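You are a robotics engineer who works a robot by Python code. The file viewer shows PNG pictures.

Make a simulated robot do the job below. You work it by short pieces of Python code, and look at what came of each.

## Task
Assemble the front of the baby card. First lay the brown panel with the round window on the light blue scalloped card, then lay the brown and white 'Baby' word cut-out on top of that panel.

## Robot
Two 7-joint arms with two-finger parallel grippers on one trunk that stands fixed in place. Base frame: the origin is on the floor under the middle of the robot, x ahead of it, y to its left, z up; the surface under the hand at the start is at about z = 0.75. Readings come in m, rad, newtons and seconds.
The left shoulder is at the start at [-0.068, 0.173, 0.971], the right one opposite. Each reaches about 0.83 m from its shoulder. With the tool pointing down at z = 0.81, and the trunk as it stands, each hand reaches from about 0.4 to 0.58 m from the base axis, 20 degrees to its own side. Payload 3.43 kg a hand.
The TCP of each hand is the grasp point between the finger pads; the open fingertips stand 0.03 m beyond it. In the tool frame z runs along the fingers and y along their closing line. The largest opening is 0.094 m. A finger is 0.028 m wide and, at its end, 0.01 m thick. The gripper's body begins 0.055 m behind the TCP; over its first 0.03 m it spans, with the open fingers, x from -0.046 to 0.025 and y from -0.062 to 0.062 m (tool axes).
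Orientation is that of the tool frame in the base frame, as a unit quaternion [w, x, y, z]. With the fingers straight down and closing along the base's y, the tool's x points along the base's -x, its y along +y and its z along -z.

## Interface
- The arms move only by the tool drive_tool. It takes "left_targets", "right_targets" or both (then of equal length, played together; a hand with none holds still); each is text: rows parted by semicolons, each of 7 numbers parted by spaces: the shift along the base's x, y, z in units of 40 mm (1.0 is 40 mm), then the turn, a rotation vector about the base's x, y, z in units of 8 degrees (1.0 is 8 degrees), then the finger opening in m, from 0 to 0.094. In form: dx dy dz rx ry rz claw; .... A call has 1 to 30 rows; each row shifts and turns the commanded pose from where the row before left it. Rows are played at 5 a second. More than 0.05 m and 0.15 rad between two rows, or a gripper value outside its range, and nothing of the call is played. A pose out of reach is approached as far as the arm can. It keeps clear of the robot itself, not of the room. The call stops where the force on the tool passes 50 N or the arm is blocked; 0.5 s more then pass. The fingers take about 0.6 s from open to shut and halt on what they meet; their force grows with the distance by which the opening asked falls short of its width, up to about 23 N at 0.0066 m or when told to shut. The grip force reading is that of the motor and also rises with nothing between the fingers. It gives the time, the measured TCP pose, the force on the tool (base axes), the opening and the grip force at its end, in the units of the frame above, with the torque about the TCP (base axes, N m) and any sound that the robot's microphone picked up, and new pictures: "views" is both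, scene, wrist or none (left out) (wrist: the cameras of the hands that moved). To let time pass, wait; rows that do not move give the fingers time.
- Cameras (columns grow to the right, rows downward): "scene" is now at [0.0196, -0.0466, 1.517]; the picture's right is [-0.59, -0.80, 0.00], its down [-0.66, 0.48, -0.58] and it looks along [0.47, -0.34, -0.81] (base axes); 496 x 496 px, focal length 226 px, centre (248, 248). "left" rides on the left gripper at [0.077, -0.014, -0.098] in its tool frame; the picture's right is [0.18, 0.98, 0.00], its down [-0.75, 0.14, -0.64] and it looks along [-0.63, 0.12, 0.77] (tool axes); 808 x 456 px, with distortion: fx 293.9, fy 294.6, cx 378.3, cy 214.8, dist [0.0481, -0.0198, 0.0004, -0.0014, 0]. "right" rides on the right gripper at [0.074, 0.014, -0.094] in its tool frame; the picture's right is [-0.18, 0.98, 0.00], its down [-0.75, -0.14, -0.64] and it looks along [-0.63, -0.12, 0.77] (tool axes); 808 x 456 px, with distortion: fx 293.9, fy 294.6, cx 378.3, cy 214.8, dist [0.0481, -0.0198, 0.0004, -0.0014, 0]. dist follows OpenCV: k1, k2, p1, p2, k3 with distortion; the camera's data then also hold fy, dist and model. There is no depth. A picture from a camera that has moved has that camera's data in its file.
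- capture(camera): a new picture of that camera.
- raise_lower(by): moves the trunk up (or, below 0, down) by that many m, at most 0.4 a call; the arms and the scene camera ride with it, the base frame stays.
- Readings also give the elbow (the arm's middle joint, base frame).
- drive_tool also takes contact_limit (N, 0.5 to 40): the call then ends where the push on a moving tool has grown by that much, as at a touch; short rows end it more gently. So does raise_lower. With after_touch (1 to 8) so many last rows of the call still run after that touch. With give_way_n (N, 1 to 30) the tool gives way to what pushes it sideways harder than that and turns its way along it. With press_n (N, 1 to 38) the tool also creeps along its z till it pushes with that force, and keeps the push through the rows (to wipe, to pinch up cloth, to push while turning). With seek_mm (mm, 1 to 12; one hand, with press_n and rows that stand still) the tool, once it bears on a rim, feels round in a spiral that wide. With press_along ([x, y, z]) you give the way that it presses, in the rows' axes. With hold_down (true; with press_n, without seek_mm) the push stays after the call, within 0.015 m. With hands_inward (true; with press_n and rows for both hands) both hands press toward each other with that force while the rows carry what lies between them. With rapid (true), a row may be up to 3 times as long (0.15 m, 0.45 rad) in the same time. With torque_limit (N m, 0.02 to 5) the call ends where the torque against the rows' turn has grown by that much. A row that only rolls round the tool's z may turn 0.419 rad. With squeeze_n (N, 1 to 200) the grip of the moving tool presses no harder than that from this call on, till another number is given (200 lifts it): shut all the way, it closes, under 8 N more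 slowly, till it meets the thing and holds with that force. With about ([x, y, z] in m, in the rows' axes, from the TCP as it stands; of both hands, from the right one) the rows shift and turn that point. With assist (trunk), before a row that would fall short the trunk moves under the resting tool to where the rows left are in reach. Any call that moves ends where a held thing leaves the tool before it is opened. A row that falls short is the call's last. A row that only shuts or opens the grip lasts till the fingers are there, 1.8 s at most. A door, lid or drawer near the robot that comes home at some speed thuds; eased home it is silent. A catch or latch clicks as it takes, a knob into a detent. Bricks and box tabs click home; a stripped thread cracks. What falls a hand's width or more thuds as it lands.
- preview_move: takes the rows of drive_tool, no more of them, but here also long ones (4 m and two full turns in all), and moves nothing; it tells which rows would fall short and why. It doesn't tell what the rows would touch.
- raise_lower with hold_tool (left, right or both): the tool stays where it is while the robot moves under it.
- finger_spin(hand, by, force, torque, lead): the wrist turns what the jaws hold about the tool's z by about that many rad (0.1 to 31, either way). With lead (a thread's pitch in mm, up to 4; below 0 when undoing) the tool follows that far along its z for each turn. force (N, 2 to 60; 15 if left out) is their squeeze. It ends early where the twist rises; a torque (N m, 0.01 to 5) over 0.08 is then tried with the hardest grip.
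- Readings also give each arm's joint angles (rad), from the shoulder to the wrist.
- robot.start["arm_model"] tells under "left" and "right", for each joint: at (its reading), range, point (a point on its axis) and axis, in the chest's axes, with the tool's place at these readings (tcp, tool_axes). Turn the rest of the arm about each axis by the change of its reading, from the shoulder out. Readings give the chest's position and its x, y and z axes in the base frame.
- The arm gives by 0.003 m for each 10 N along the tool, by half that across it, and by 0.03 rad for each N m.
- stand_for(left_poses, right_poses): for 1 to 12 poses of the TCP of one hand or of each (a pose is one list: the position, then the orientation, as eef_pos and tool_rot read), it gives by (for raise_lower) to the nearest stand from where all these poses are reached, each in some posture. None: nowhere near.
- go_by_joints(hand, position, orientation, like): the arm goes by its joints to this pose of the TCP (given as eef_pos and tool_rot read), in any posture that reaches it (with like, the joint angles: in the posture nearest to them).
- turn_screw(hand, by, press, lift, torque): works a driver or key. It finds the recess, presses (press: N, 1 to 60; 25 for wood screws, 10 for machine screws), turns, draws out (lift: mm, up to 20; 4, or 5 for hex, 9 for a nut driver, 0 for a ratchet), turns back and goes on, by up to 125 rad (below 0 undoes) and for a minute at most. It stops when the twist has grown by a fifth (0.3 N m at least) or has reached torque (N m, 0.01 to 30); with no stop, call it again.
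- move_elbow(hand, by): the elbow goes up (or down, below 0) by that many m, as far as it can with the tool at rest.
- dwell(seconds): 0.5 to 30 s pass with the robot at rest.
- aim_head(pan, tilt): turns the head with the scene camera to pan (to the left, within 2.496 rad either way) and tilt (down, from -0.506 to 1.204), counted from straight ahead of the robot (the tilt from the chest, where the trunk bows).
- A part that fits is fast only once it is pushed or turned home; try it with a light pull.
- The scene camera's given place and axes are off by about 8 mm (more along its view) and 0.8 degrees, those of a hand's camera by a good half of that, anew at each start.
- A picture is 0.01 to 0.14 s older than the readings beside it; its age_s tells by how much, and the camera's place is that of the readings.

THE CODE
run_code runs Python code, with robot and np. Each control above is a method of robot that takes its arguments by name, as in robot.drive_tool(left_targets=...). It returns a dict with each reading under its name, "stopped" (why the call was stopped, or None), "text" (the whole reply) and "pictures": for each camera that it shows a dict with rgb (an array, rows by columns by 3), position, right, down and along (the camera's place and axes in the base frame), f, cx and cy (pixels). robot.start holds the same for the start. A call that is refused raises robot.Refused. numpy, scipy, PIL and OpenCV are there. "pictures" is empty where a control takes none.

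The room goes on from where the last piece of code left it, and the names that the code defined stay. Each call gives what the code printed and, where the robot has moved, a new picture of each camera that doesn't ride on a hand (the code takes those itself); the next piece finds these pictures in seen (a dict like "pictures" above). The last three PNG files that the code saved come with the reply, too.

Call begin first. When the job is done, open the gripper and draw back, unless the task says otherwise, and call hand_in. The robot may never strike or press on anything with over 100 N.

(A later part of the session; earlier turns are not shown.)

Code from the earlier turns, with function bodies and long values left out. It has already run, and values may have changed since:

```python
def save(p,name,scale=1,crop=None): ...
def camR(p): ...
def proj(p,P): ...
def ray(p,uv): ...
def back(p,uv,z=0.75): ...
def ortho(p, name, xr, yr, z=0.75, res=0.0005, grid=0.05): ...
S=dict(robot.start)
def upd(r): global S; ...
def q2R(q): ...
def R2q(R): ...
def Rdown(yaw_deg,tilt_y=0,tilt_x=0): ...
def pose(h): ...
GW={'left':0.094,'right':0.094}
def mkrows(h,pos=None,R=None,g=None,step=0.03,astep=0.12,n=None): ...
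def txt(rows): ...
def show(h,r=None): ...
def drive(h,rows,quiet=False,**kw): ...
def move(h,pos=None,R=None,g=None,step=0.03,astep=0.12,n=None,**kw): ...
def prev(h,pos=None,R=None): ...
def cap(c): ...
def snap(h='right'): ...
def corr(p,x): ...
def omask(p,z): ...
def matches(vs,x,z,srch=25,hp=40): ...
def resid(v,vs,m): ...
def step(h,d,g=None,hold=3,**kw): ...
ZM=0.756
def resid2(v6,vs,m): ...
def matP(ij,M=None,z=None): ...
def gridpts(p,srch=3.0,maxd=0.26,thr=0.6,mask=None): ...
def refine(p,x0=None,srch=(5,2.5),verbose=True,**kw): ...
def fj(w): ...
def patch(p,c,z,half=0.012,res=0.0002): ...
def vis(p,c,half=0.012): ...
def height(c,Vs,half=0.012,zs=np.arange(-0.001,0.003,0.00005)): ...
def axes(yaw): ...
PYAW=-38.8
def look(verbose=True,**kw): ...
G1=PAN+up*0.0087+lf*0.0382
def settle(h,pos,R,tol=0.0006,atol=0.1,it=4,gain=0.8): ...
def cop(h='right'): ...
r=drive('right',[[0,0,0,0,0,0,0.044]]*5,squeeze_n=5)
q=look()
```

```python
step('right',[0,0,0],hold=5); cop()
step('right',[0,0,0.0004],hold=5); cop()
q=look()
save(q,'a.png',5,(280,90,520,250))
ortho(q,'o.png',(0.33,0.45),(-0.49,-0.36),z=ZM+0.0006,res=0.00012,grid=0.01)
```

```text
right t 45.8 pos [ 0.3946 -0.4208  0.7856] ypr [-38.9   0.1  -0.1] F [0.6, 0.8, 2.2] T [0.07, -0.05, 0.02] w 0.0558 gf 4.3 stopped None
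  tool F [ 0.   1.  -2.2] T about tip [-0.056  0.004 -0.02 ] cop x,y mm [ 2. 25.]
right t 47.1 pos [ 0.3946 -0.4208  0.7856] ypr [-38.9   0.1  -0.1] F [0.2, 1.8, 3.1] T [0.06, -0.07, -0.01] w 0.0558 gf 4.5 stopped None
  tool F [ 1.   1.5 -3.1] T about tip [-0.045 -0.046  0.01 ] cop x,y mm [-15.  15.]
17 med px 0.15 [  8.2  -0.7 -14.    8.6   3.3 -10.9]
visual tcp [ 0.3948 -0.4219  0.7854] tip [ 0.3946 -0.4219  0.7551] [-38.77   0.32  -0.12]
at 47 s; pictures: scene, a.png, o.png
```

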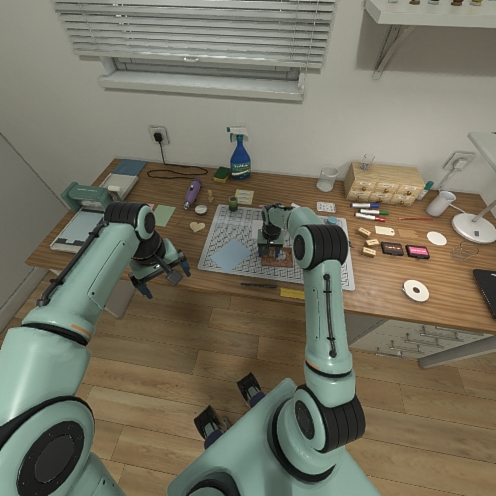

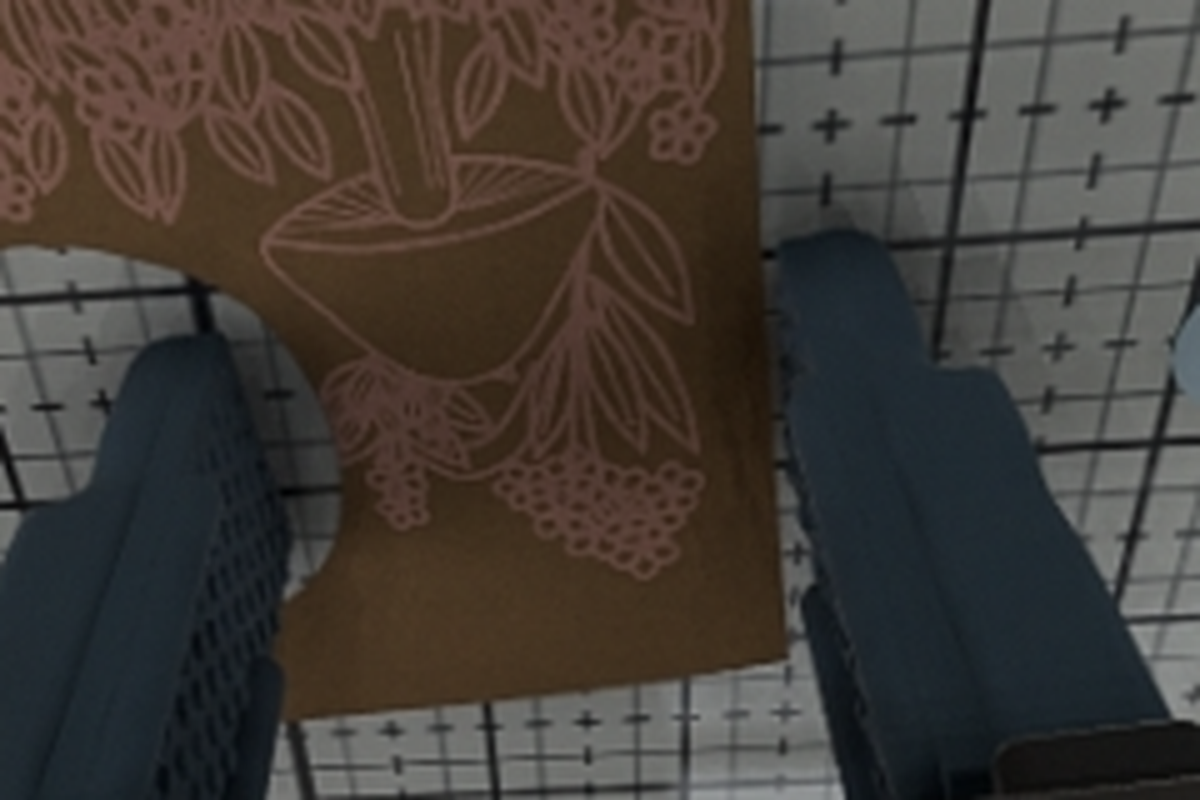

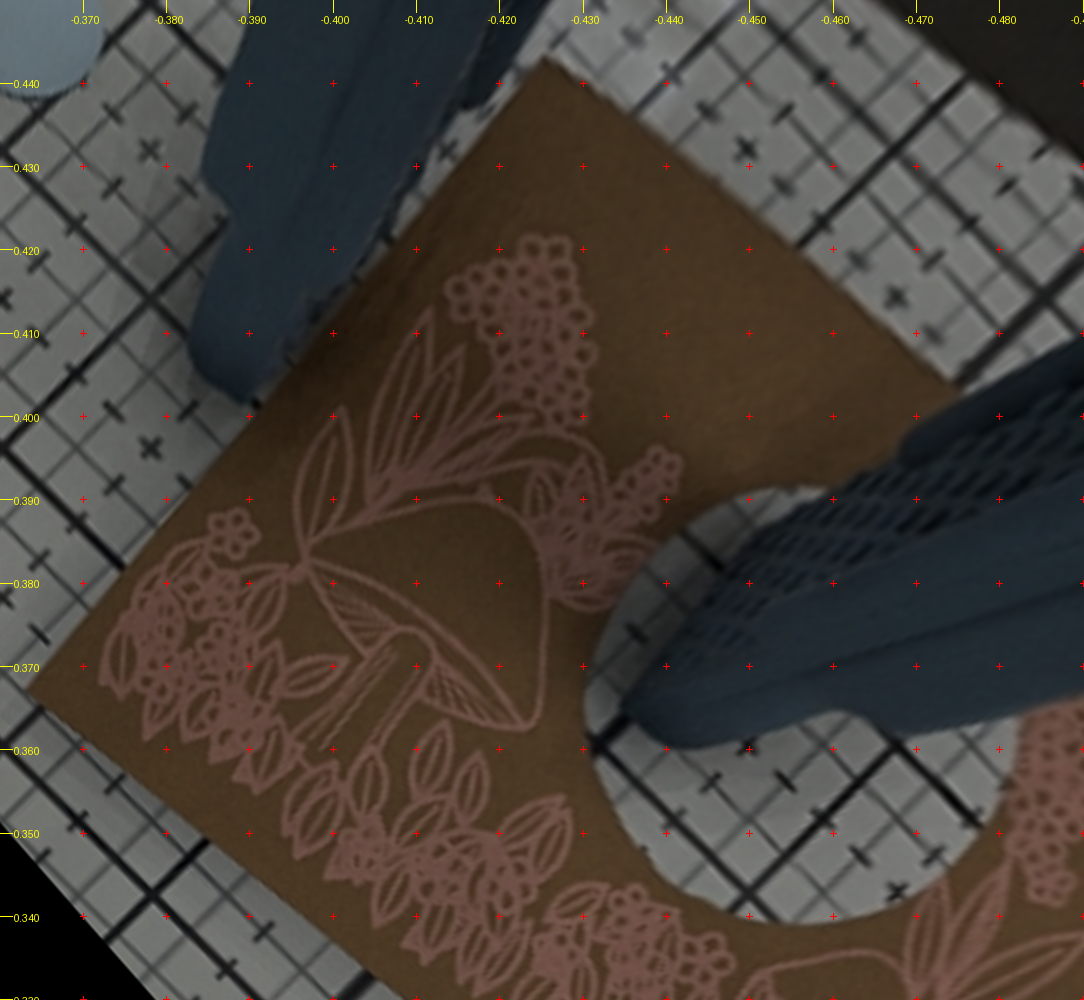

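```python
qg=q
r=drive('right',[[0,0,0.001/0.04,0,0,0,GW['right']]]*4+[[0,0,0.002/0.04,0,0,0,GW['right']]]*4+[[0]*6+[GW['right']]]*2); print(r['text'][-200:])
q=look()
save(q,'a.png',3,(200,50,600,300))
```

```text
right t 49.3 pos [ 0.3946 -0.4209  0.796 ] ypr [-39.    0.1  -0.3] F [-0.6, -0.2, 0.1] T [-0.02, -0.02, -0.03] w 0.0552 gf 3.4 stopped None
 -3.665]
trunk travel left (down, up): [-0.251, 0.085]
chest position: [-0.0973, 0.0, 0.9763]
chest axes: [[0.9866, 0.0, -0.163], [0.0, 1.0, 0.0], [0.163, 0.0, 0.9866]]
head pan, tilt: [-0.635, 0.953]
16 med px 0.11 [  8.5   0.1 -13.9   7.9   4.9  -9.2]
visual tcp [ 0.3948 -0.4211  0.7955] tip [ 0.3946 -0.421   0.7652] [-39.02   0.48  -0.23]
at 49 s; pictures: scene, a.png
```

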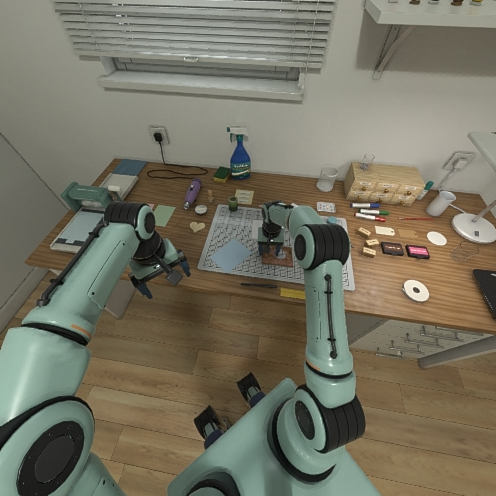

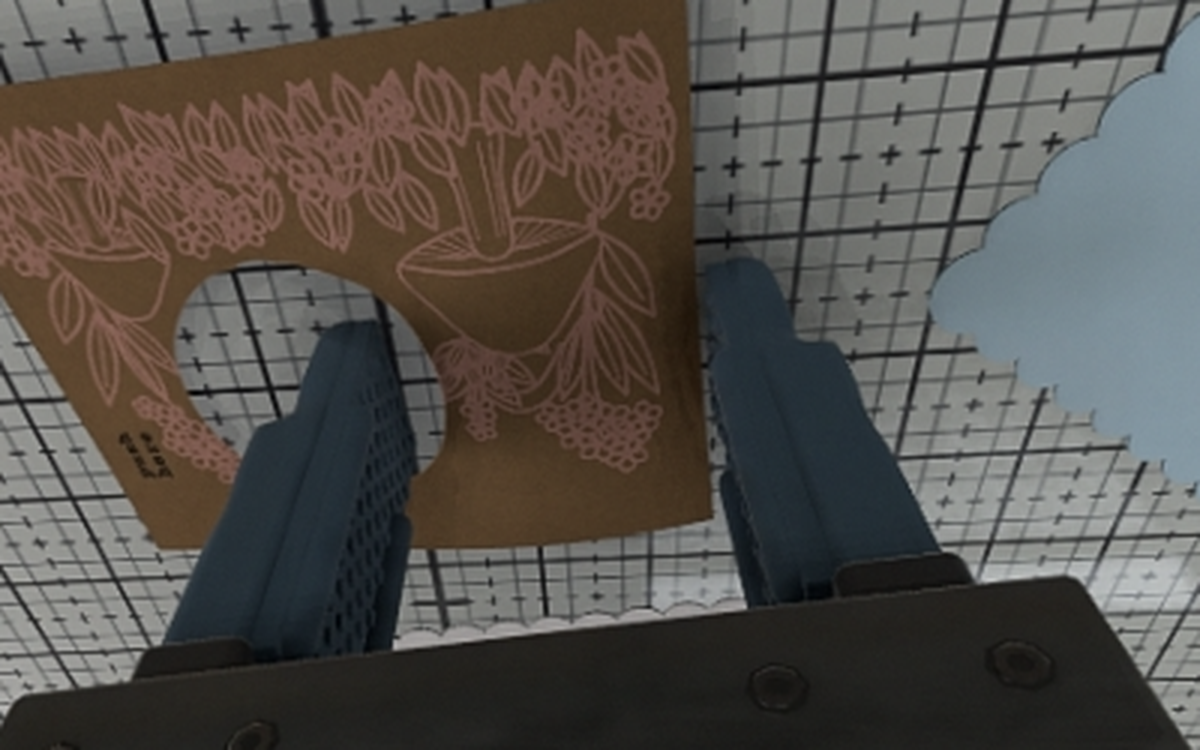

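```python
r=drive('right',[[0,0,0.003/0.04,0,0,0,GW['right']]]*8+[[0]*6+[GW['right']]]*2)
q=look()
save(q,'a.png',2.5,(150,30,620,300))
pl=cap('left'); save(pl,'l.png',4,(0,0,250,200))
```

```text
right t 51.4 pos [ 0.3941 -0.4218  0.8218] ypr [-39.    0.1  -0.3] F [-0.1, 0.0, 0.8] T [0.02, 0.01, -0.03] w 0.0552 gf 2.9 stopped None
8 med px 0.09 [  8.9   0.6 -13.3   7.6   6.7  -8.2]
visual tcp [ 0.3942 -0.4213  0.8206] tip [ 0.3939 -0.4212  0.7903] [-39.07   0.58  -0.21]
at 51 s; pictures: scene, a.png, l.png
```

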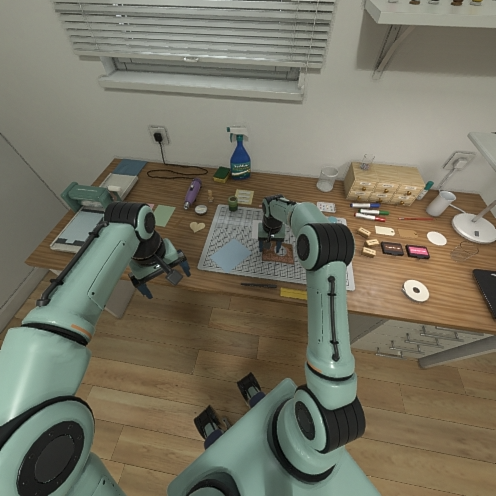

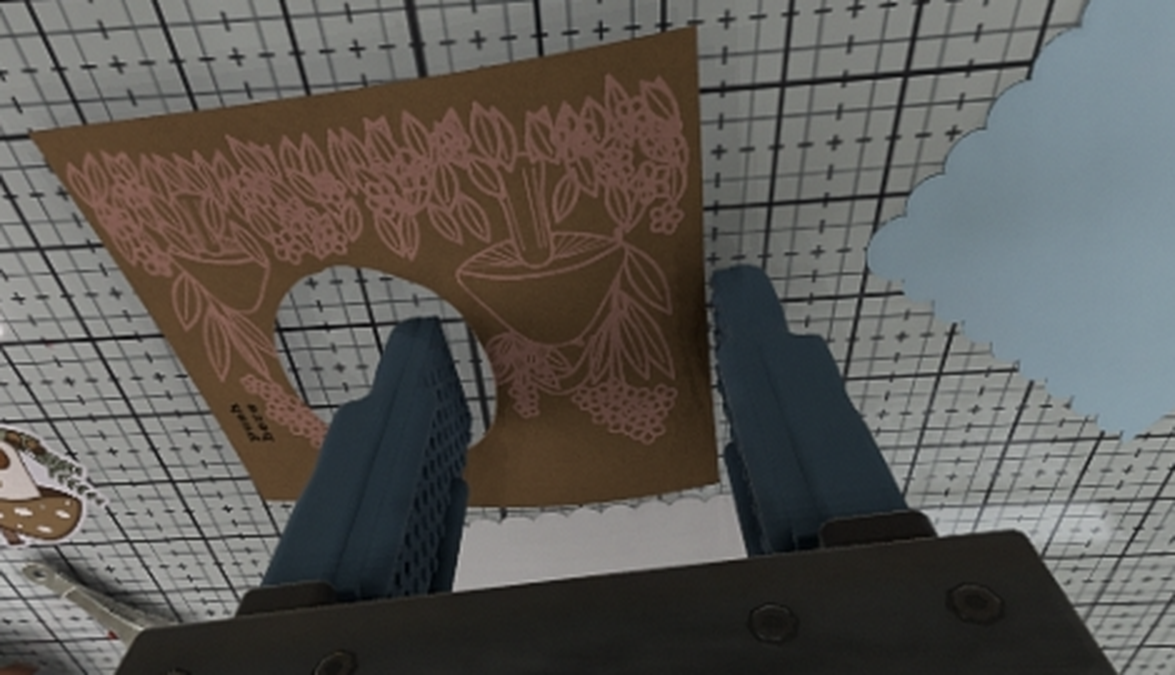

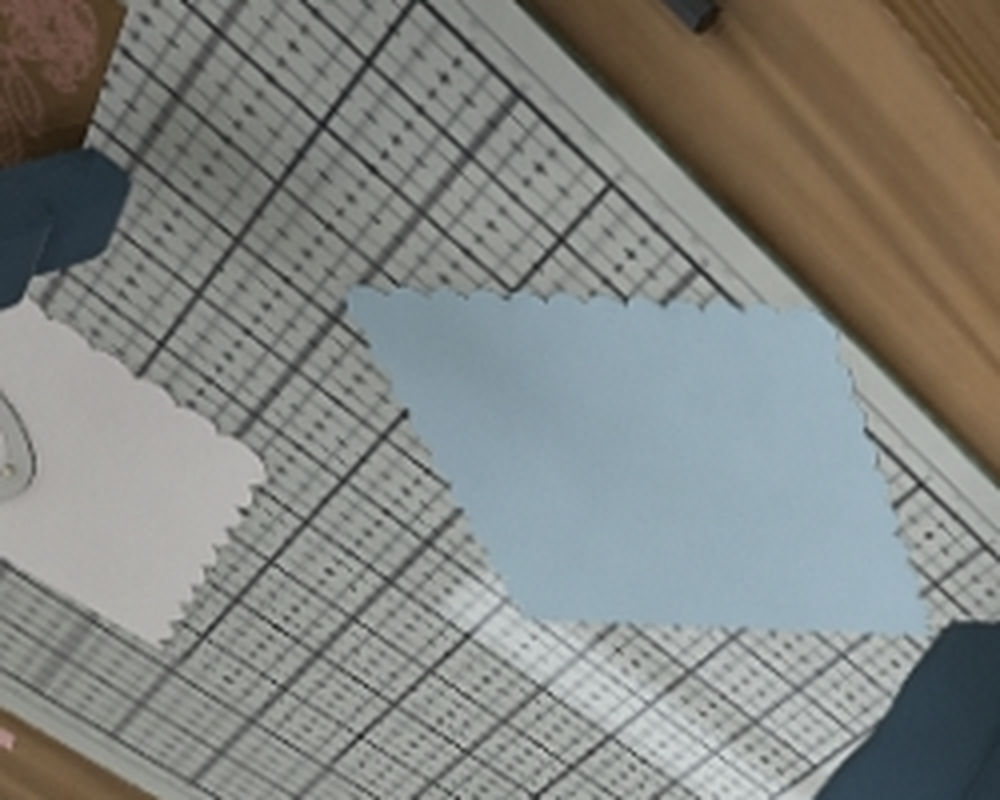

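```python
CARD=np.array([0.4822,-0.2958,ZM]); CYAW=9.05
cu,cl=axes(CYAW)
T1=CARD+cu*0.0093+cl*0.0350; Y1=CYAW+0.5
print(T1)
prev('right',[T1[0],T1[1],0.825],Rdown(Y1))
move('right',[T1[0],T1[1],0.825],Rdown(Y1),n=22)
step('right',[0,0,0],hold=2)
q=look()
save(q,'a.png',1.5)
```

```text
[ 0.48587886 -0.25977284  0.756     ]
every row is in reach
right t 56.4 pos [ 0.4864 -0.258   0.8247] ypr [ 9.6 -0.1  0.2] F [0.4, 0.0, -0.1] T [0.01, 0.01, -0.02] w 0.0525 gf 3.1 stopped None
right t 57.1 pos [ 0.4865 -0.2579  0.8245] ypr [ 9.6 -0.1  0.2] F [0.3, 0.1, 0.1] T [-0.02, 0.03, 0.0] w 0.0525 gf 3.4 stopped None
12 med px 0.05 [  9.2  -0.2 -13.6   6.3   3.8  -8.3]
visual tcp [ 0.4862 -0.2581  0.8238] tip [ 0.4861 -0.2579  0.7935] [9.62 0.15 0.37]
at 57 s; pictures: scene, a.png
```

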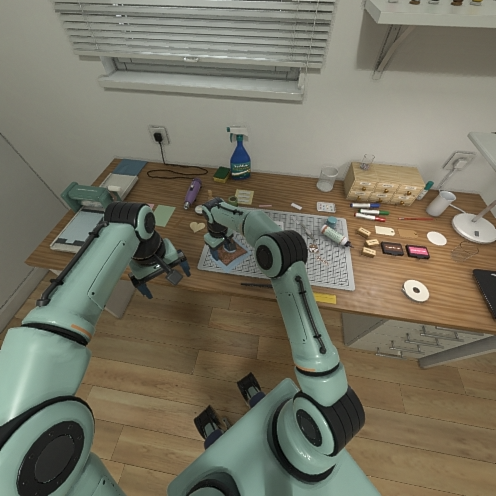

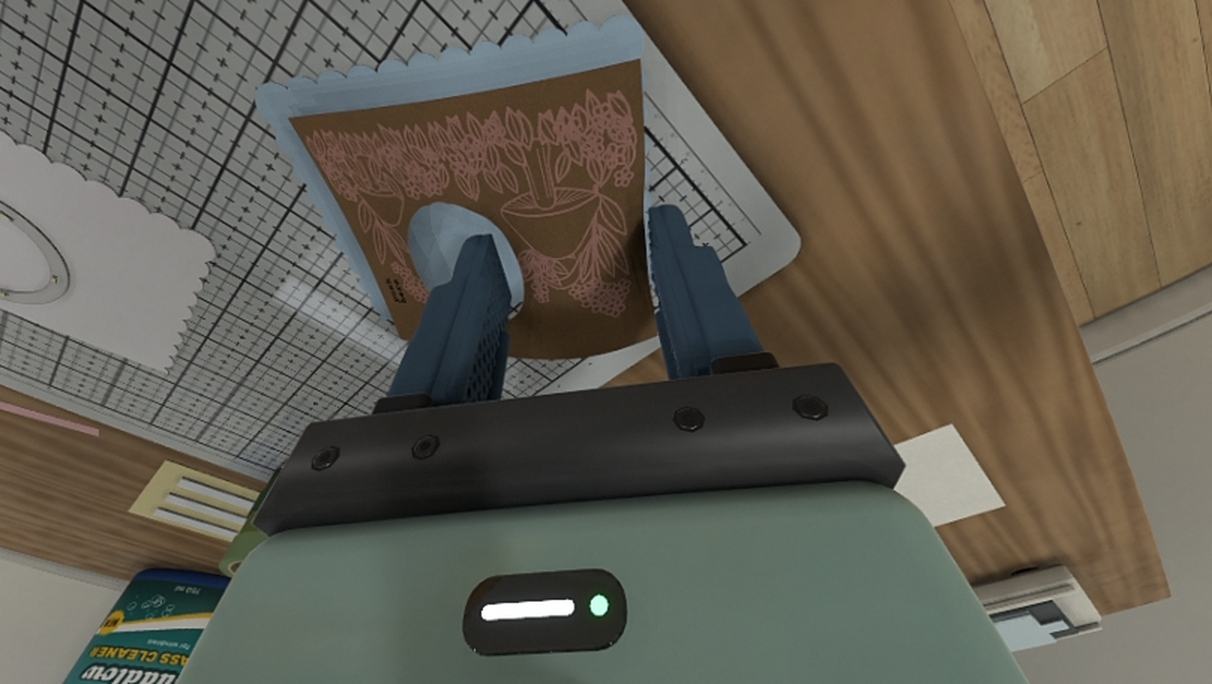

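```python
P,R=pose('right')
d=np.array([T1[0],T1[1],0.815])-P; d[:2]-= (q['vp']-P)[:2]
r=drive('right',[list(d/4/0.04)+[0,0,0,GW['right']]]*4+[[0]*6+[GW['right']]]*2,squeeze_n=3)
q=look()
save(q,'a.png',2.5,(130,0,600,270))
pl=cap('left'); save(pl,'l.png',4,(0,0,300,220))
```

```text
right t 58.4 pos [ 0.4865 -0.2595  0.815 ] ypr [ 9.6 -0.1  0.2] F [-0.2, 0.2, -0.6] T [-0.01, 0.01, -0.02] w 0.0525 gf 3.7 stopped None
13 med px 0.04 [  8.6  -0.3 -14.7   5.1   4.2 -11.2]
visual tcp [ 0.4868 -0.2594  0.8154] tip [ 0.4867 -0.2592  0.7851] [9.79 0.17 0.45]
at 58 s; pictures: scene, a.png, l.png
```

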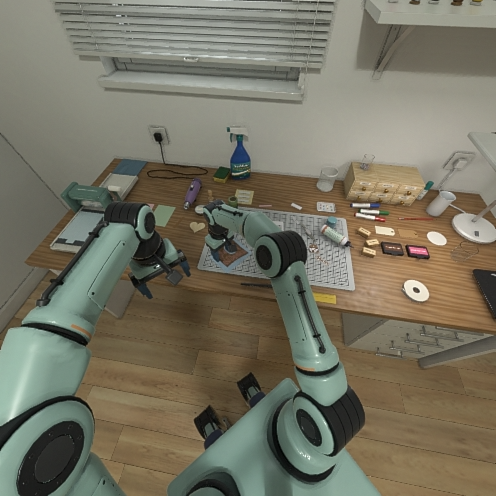

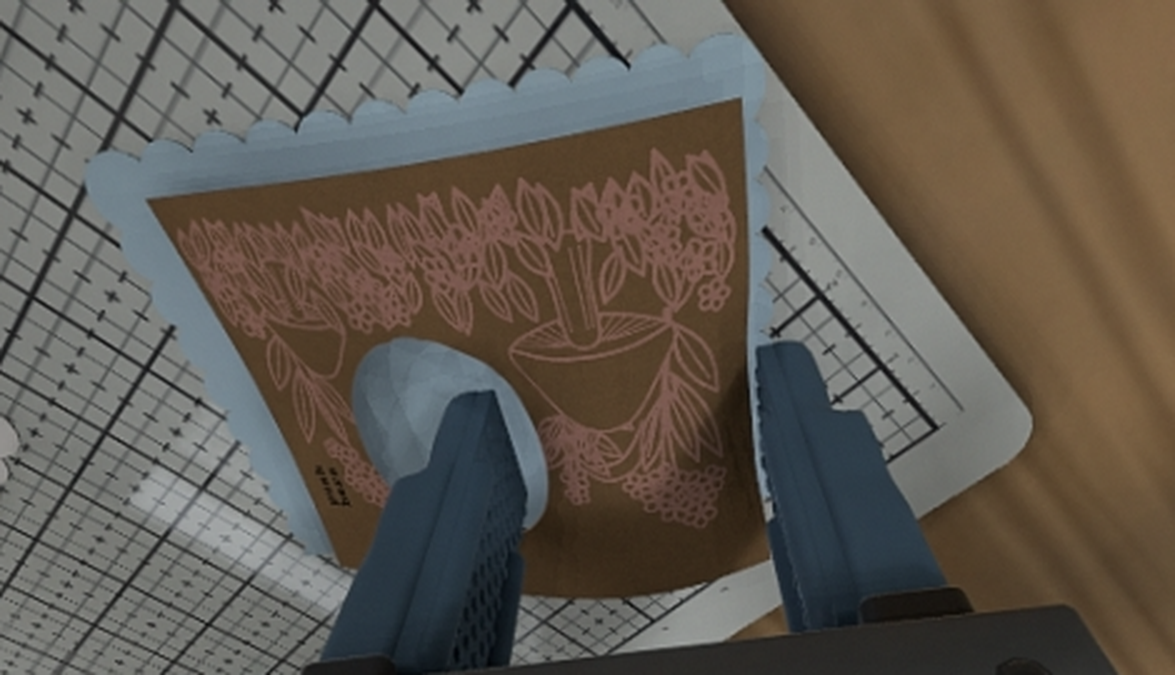

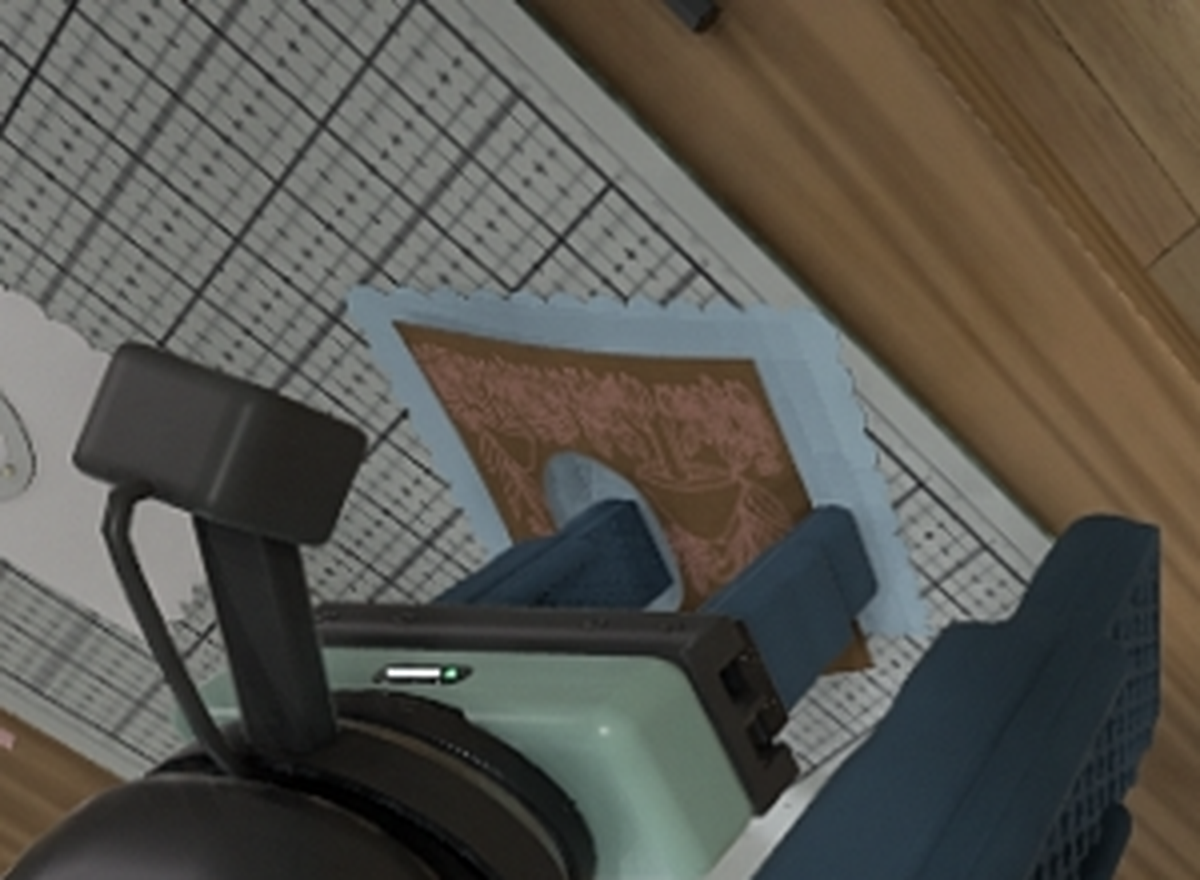

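```python
r=drive('right',[[0,0,-0.002/0.04,0,0,0,GW['right']]]*6+[[0]*6+[GW['right']]]*2,squeeze_n=2)
q=look()
save(q,'a.png',2.5,(130,0,600,270))
pl=cap('left'); save(pl,'l.png',4,(0,0,300,220))
```

```text
right t 60.3 pos [ 0.4869 -0.2601  0.8011] ypr [ 9.6 -0.1  0.2] F [-0.4, 0.0, 0.4] T [-0.01, -0.02, 0.02] w 0.0526 gf 3.8 stopped None
12 med px 0.04 [  8.1  -0.6 -15.    6.3   2.9 -11.3]
visual tcp [ 0.4879 -0.2603  0.8019] tip [ 0.4879 -0.2601  0.7716] [9.79 0.09 0.38]
at 60 s; pictures: scene, a.png, l.png
```

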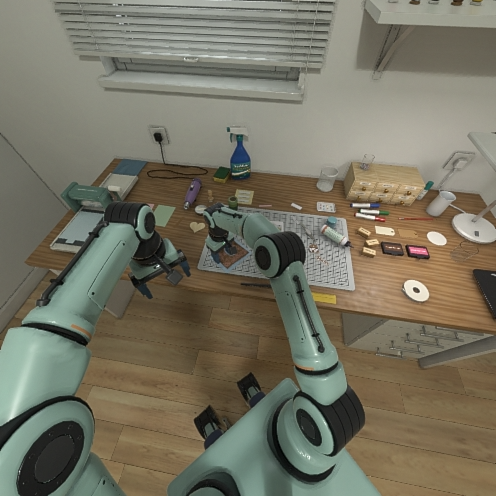

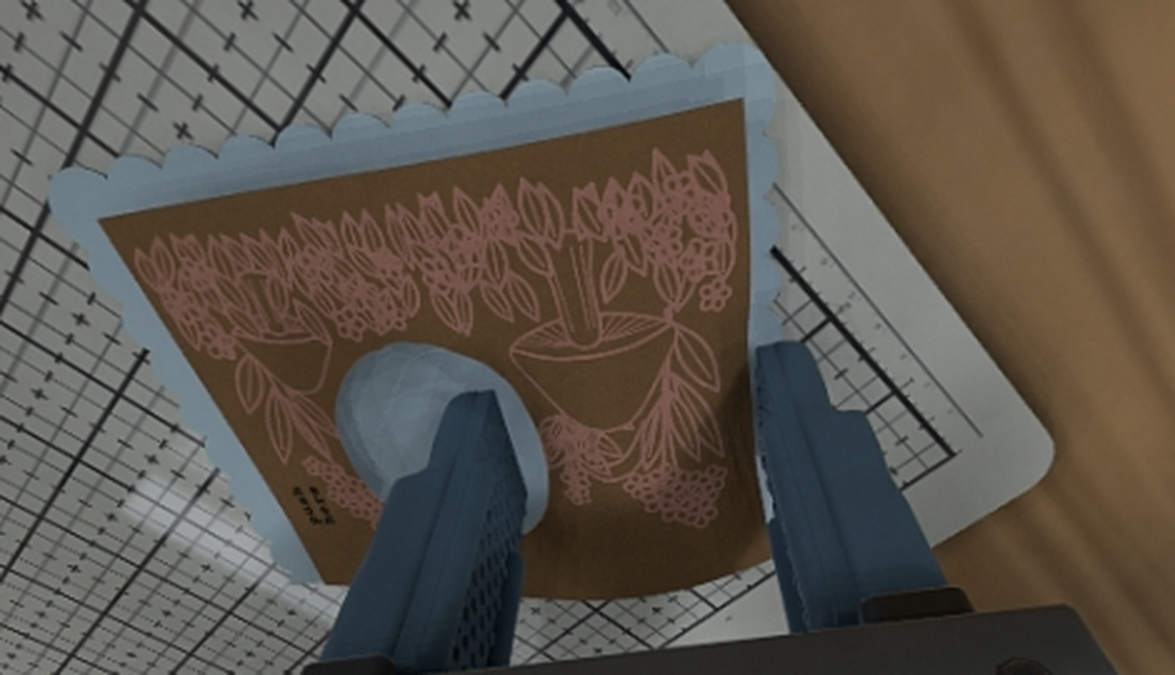

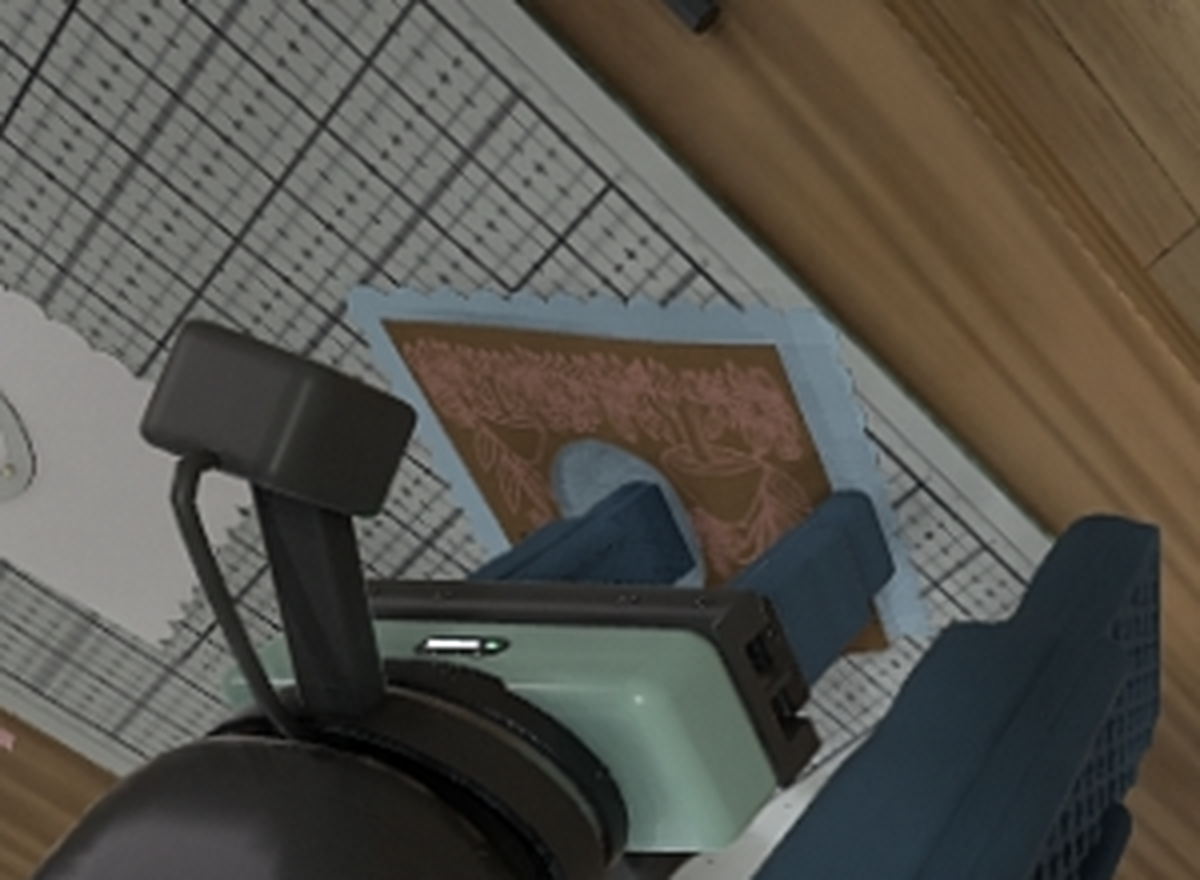

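```python
d=np.array([T1[0]-0.0005,T1[1],0.7925])-q['vp']
r=drive('right',[list(d/6/0.04)+[0,0,-0.2/8/6,GW['right']]]*6+[[0]*6+[GW['right']]]*2)
q=look()
save(q,'a.png',2.5,(130,0,600,270))
ortho(q,'o.png',(0.40,0.57),(-0.39,-0.20),z=ZM+0.0015,res=0.0002,grid=0.02)
```

```text
right t 62.3 pos [ 0.4843 -0.2591  0.7931] ypr [ 9.6 -0.1  0.2] F [0.0, -1.0, 0.3] T [-0.01, 0.05, -0.01] w 0.0501 gf 4.8 stopped None
11 med px 0.03 [  9.    0.7 -13.6   7.    3.6  -9.2]
visual tcp [ 0.4841 -0.2584  0.7925] tip [ 0.484  -0.2582  0.7622] [9.67 0.14 0.33]
at 62 s; pictures: scene, a.png, o.png
```

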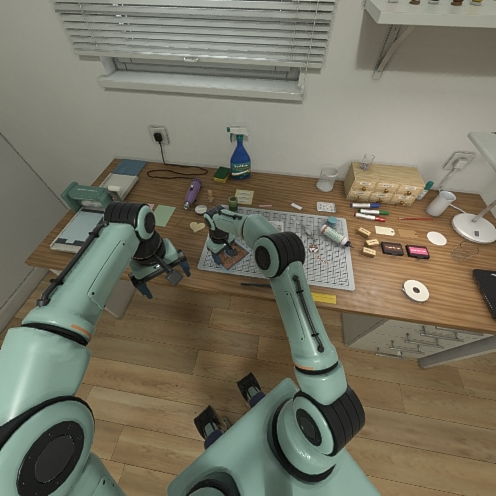

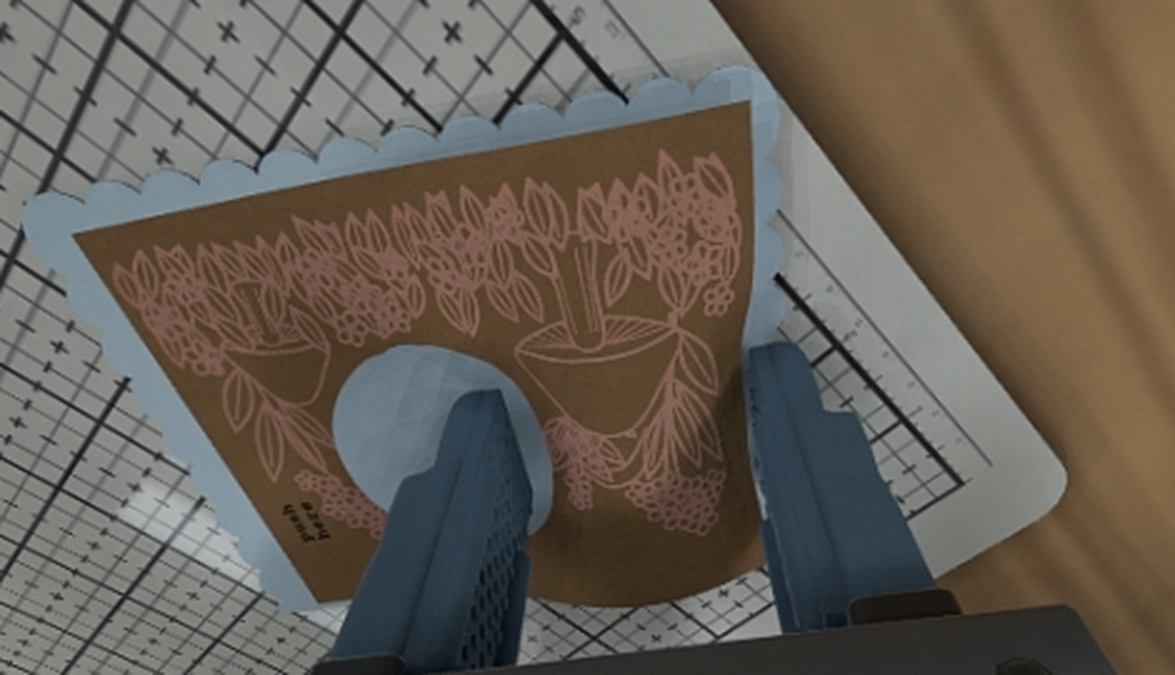

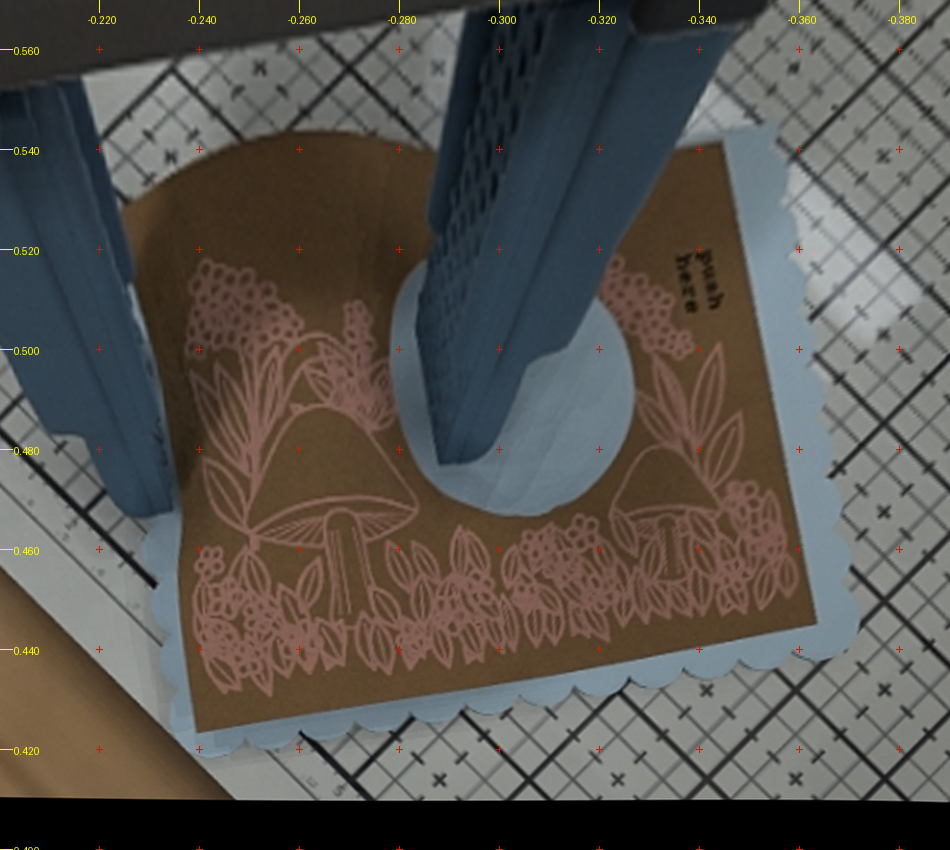

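```python
d=np.array([T1[0]-0.0005,T1[1]-0.0003,0.7890])-q['vp']
r=drive('right',[list(d/2/0.04)+[0,0,0,GW['right']]]*2+[[0]*6+[0.0545]]*3)
q=look()
save(q,'a.png',2.5,(130,0,600,270))
ortho(q,'o.png',(0.40,0.57),(-0.39,-0.20),z=ZM+0.0015,res=0.0002,grid=0.02)
```

```text
right t 63.6 pos [ 0.4846 -0.2597  0.7885] ypr [ 9.6 -0.   0.1] F [0.3, -0.1, 0.4] T [-0.01, -0.01, 0.0] w 0.055 gf 0.7 stopped None
11 med px 0.05 [  8.7   0.3 -13.7   4.8   4.7  -9.7]
visual tcp [ 0.4846 -0.2591  0.7878] tip [ 0.4844 -0.259   0.7575] [9.7  0.32 0.36]
at 64 s; pictures: scene, a.png, o.png
```

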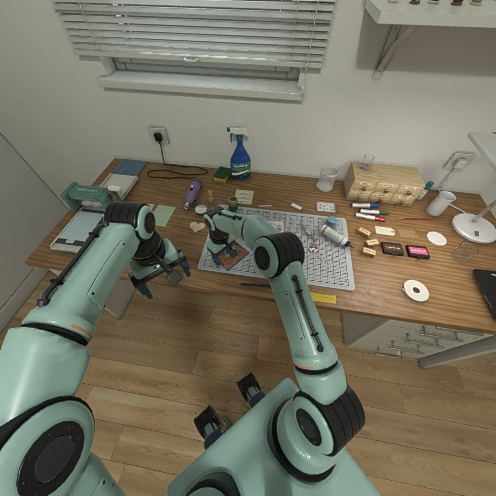

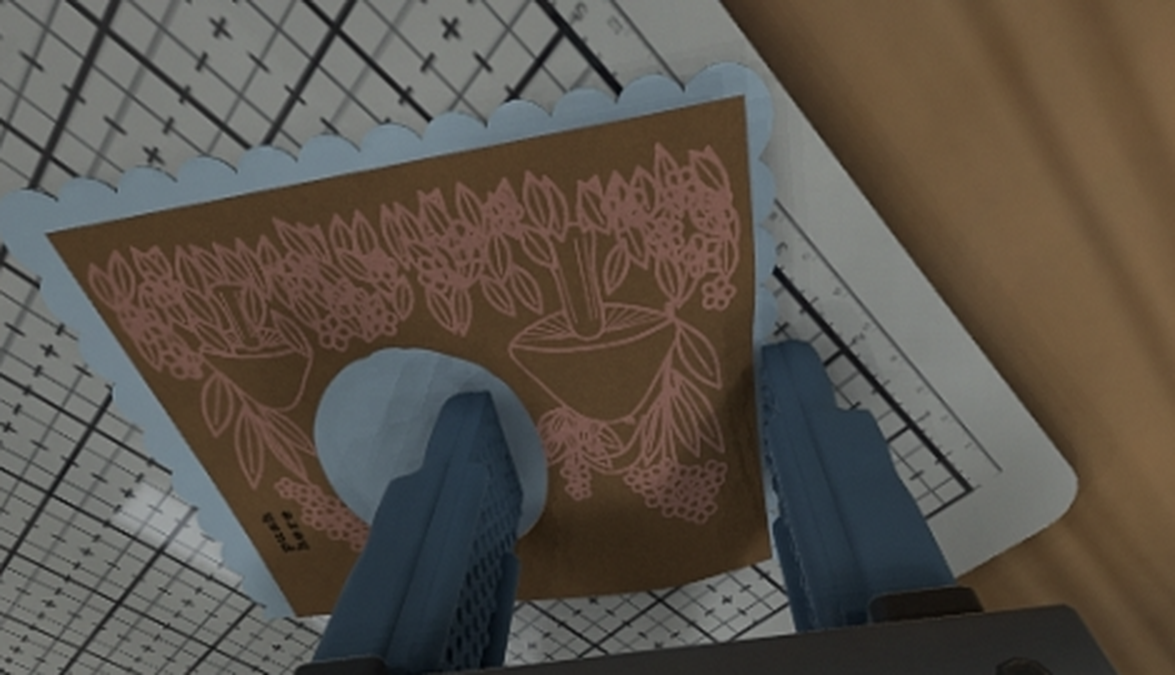

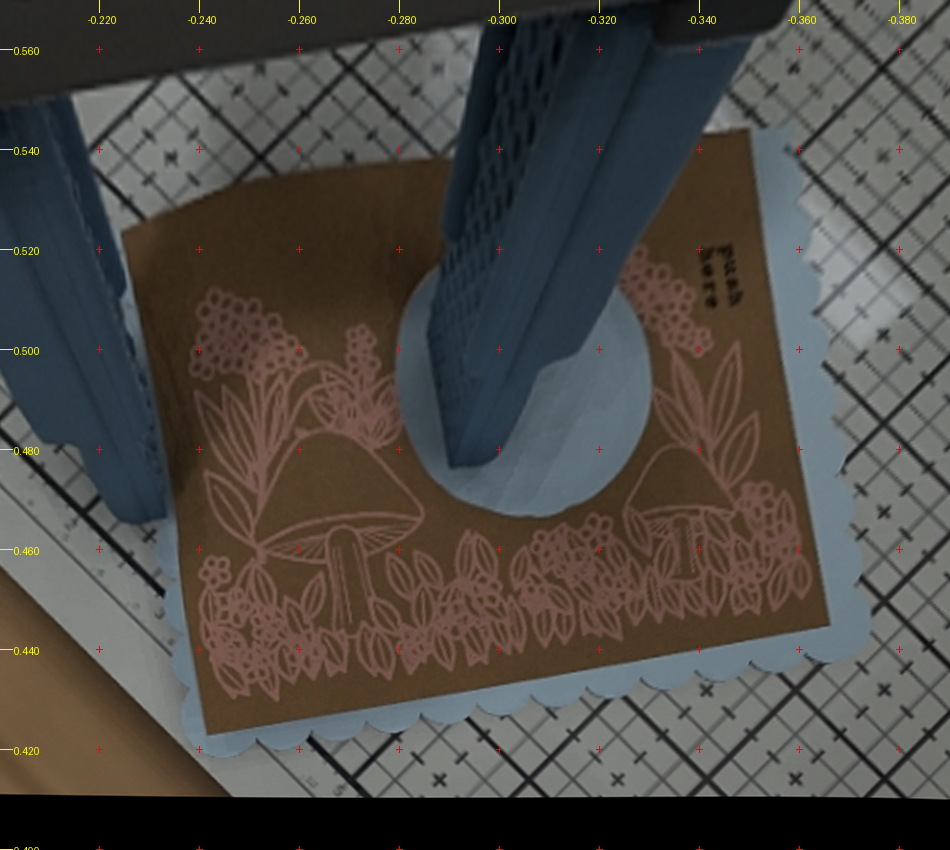

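```python
r=drive('right',[[0]*6+[0.060]]*3+[[0]*6+[0.066]]*3)
q=look()
save(q,'a.png',2.5,(130,0,600,270))
r=drive('right',[[0,0,0.003/0.04,0,0,0,GW['right']]]*4+[[0,0,0.01/0.04,0,0,0,GW['right']]]*3)
move('right',[0.52,-0.29,0.87],Rdown(9,10),g=0.094)
q=look()
save(q,'b.png',2.5,(130,0,600,270))
ortho(q,'o.png',(0.40,0.57),(-0.39,-0.20),z=ZM+0.0015,res=0.0002,grid=0.02)
```

```text
right t 65.4 pos [ 0.4846 -0.2597  0.7886] ypr [ 9.6 -0.   0.1] F [-0.7, -0.2, -0.1] T [0.0, 0.0, -0.02] w 0.0659 gf 0.1 stopped None
11 med px 0.05 [  8.6   0.3 -13.8   4.8   4.8  -9.6]
visual tcp [ 0.4847 -0.2591  0.788 ] tip [ 0.4845 -0.259   0.7577] [9.7  0.33 0.36]
right t 67.4 pos [ 0.4839 -0.2614  0.832 ] ypr [ 9.6 -0.   0.1] F [-0.1, -0.2, -0.5] T [-0.01, 0.01, -0.05] w 0.0659 gf 0.2 stopped None
right t 68.5 pos [ 0.5115 -0.2832  0.8619] ypr [9.2 7.8 0.1] F [-0.3, -1.2, 0.4] T [0.02, -0.03, -0.01] w 0.0935 gf 0.0 stopped None
11 med px 0.04 [  9.7  -0.5 -13.3   6.7   0.4 -10.2]
visual tcp [ 0.5111 -0.2837  0.8612] tip [ 0.5069 -0.2842  0.8312] [9.3  7.91 0.21]
at 69 s; pictures: scene, a.png, b.png, o.png
```

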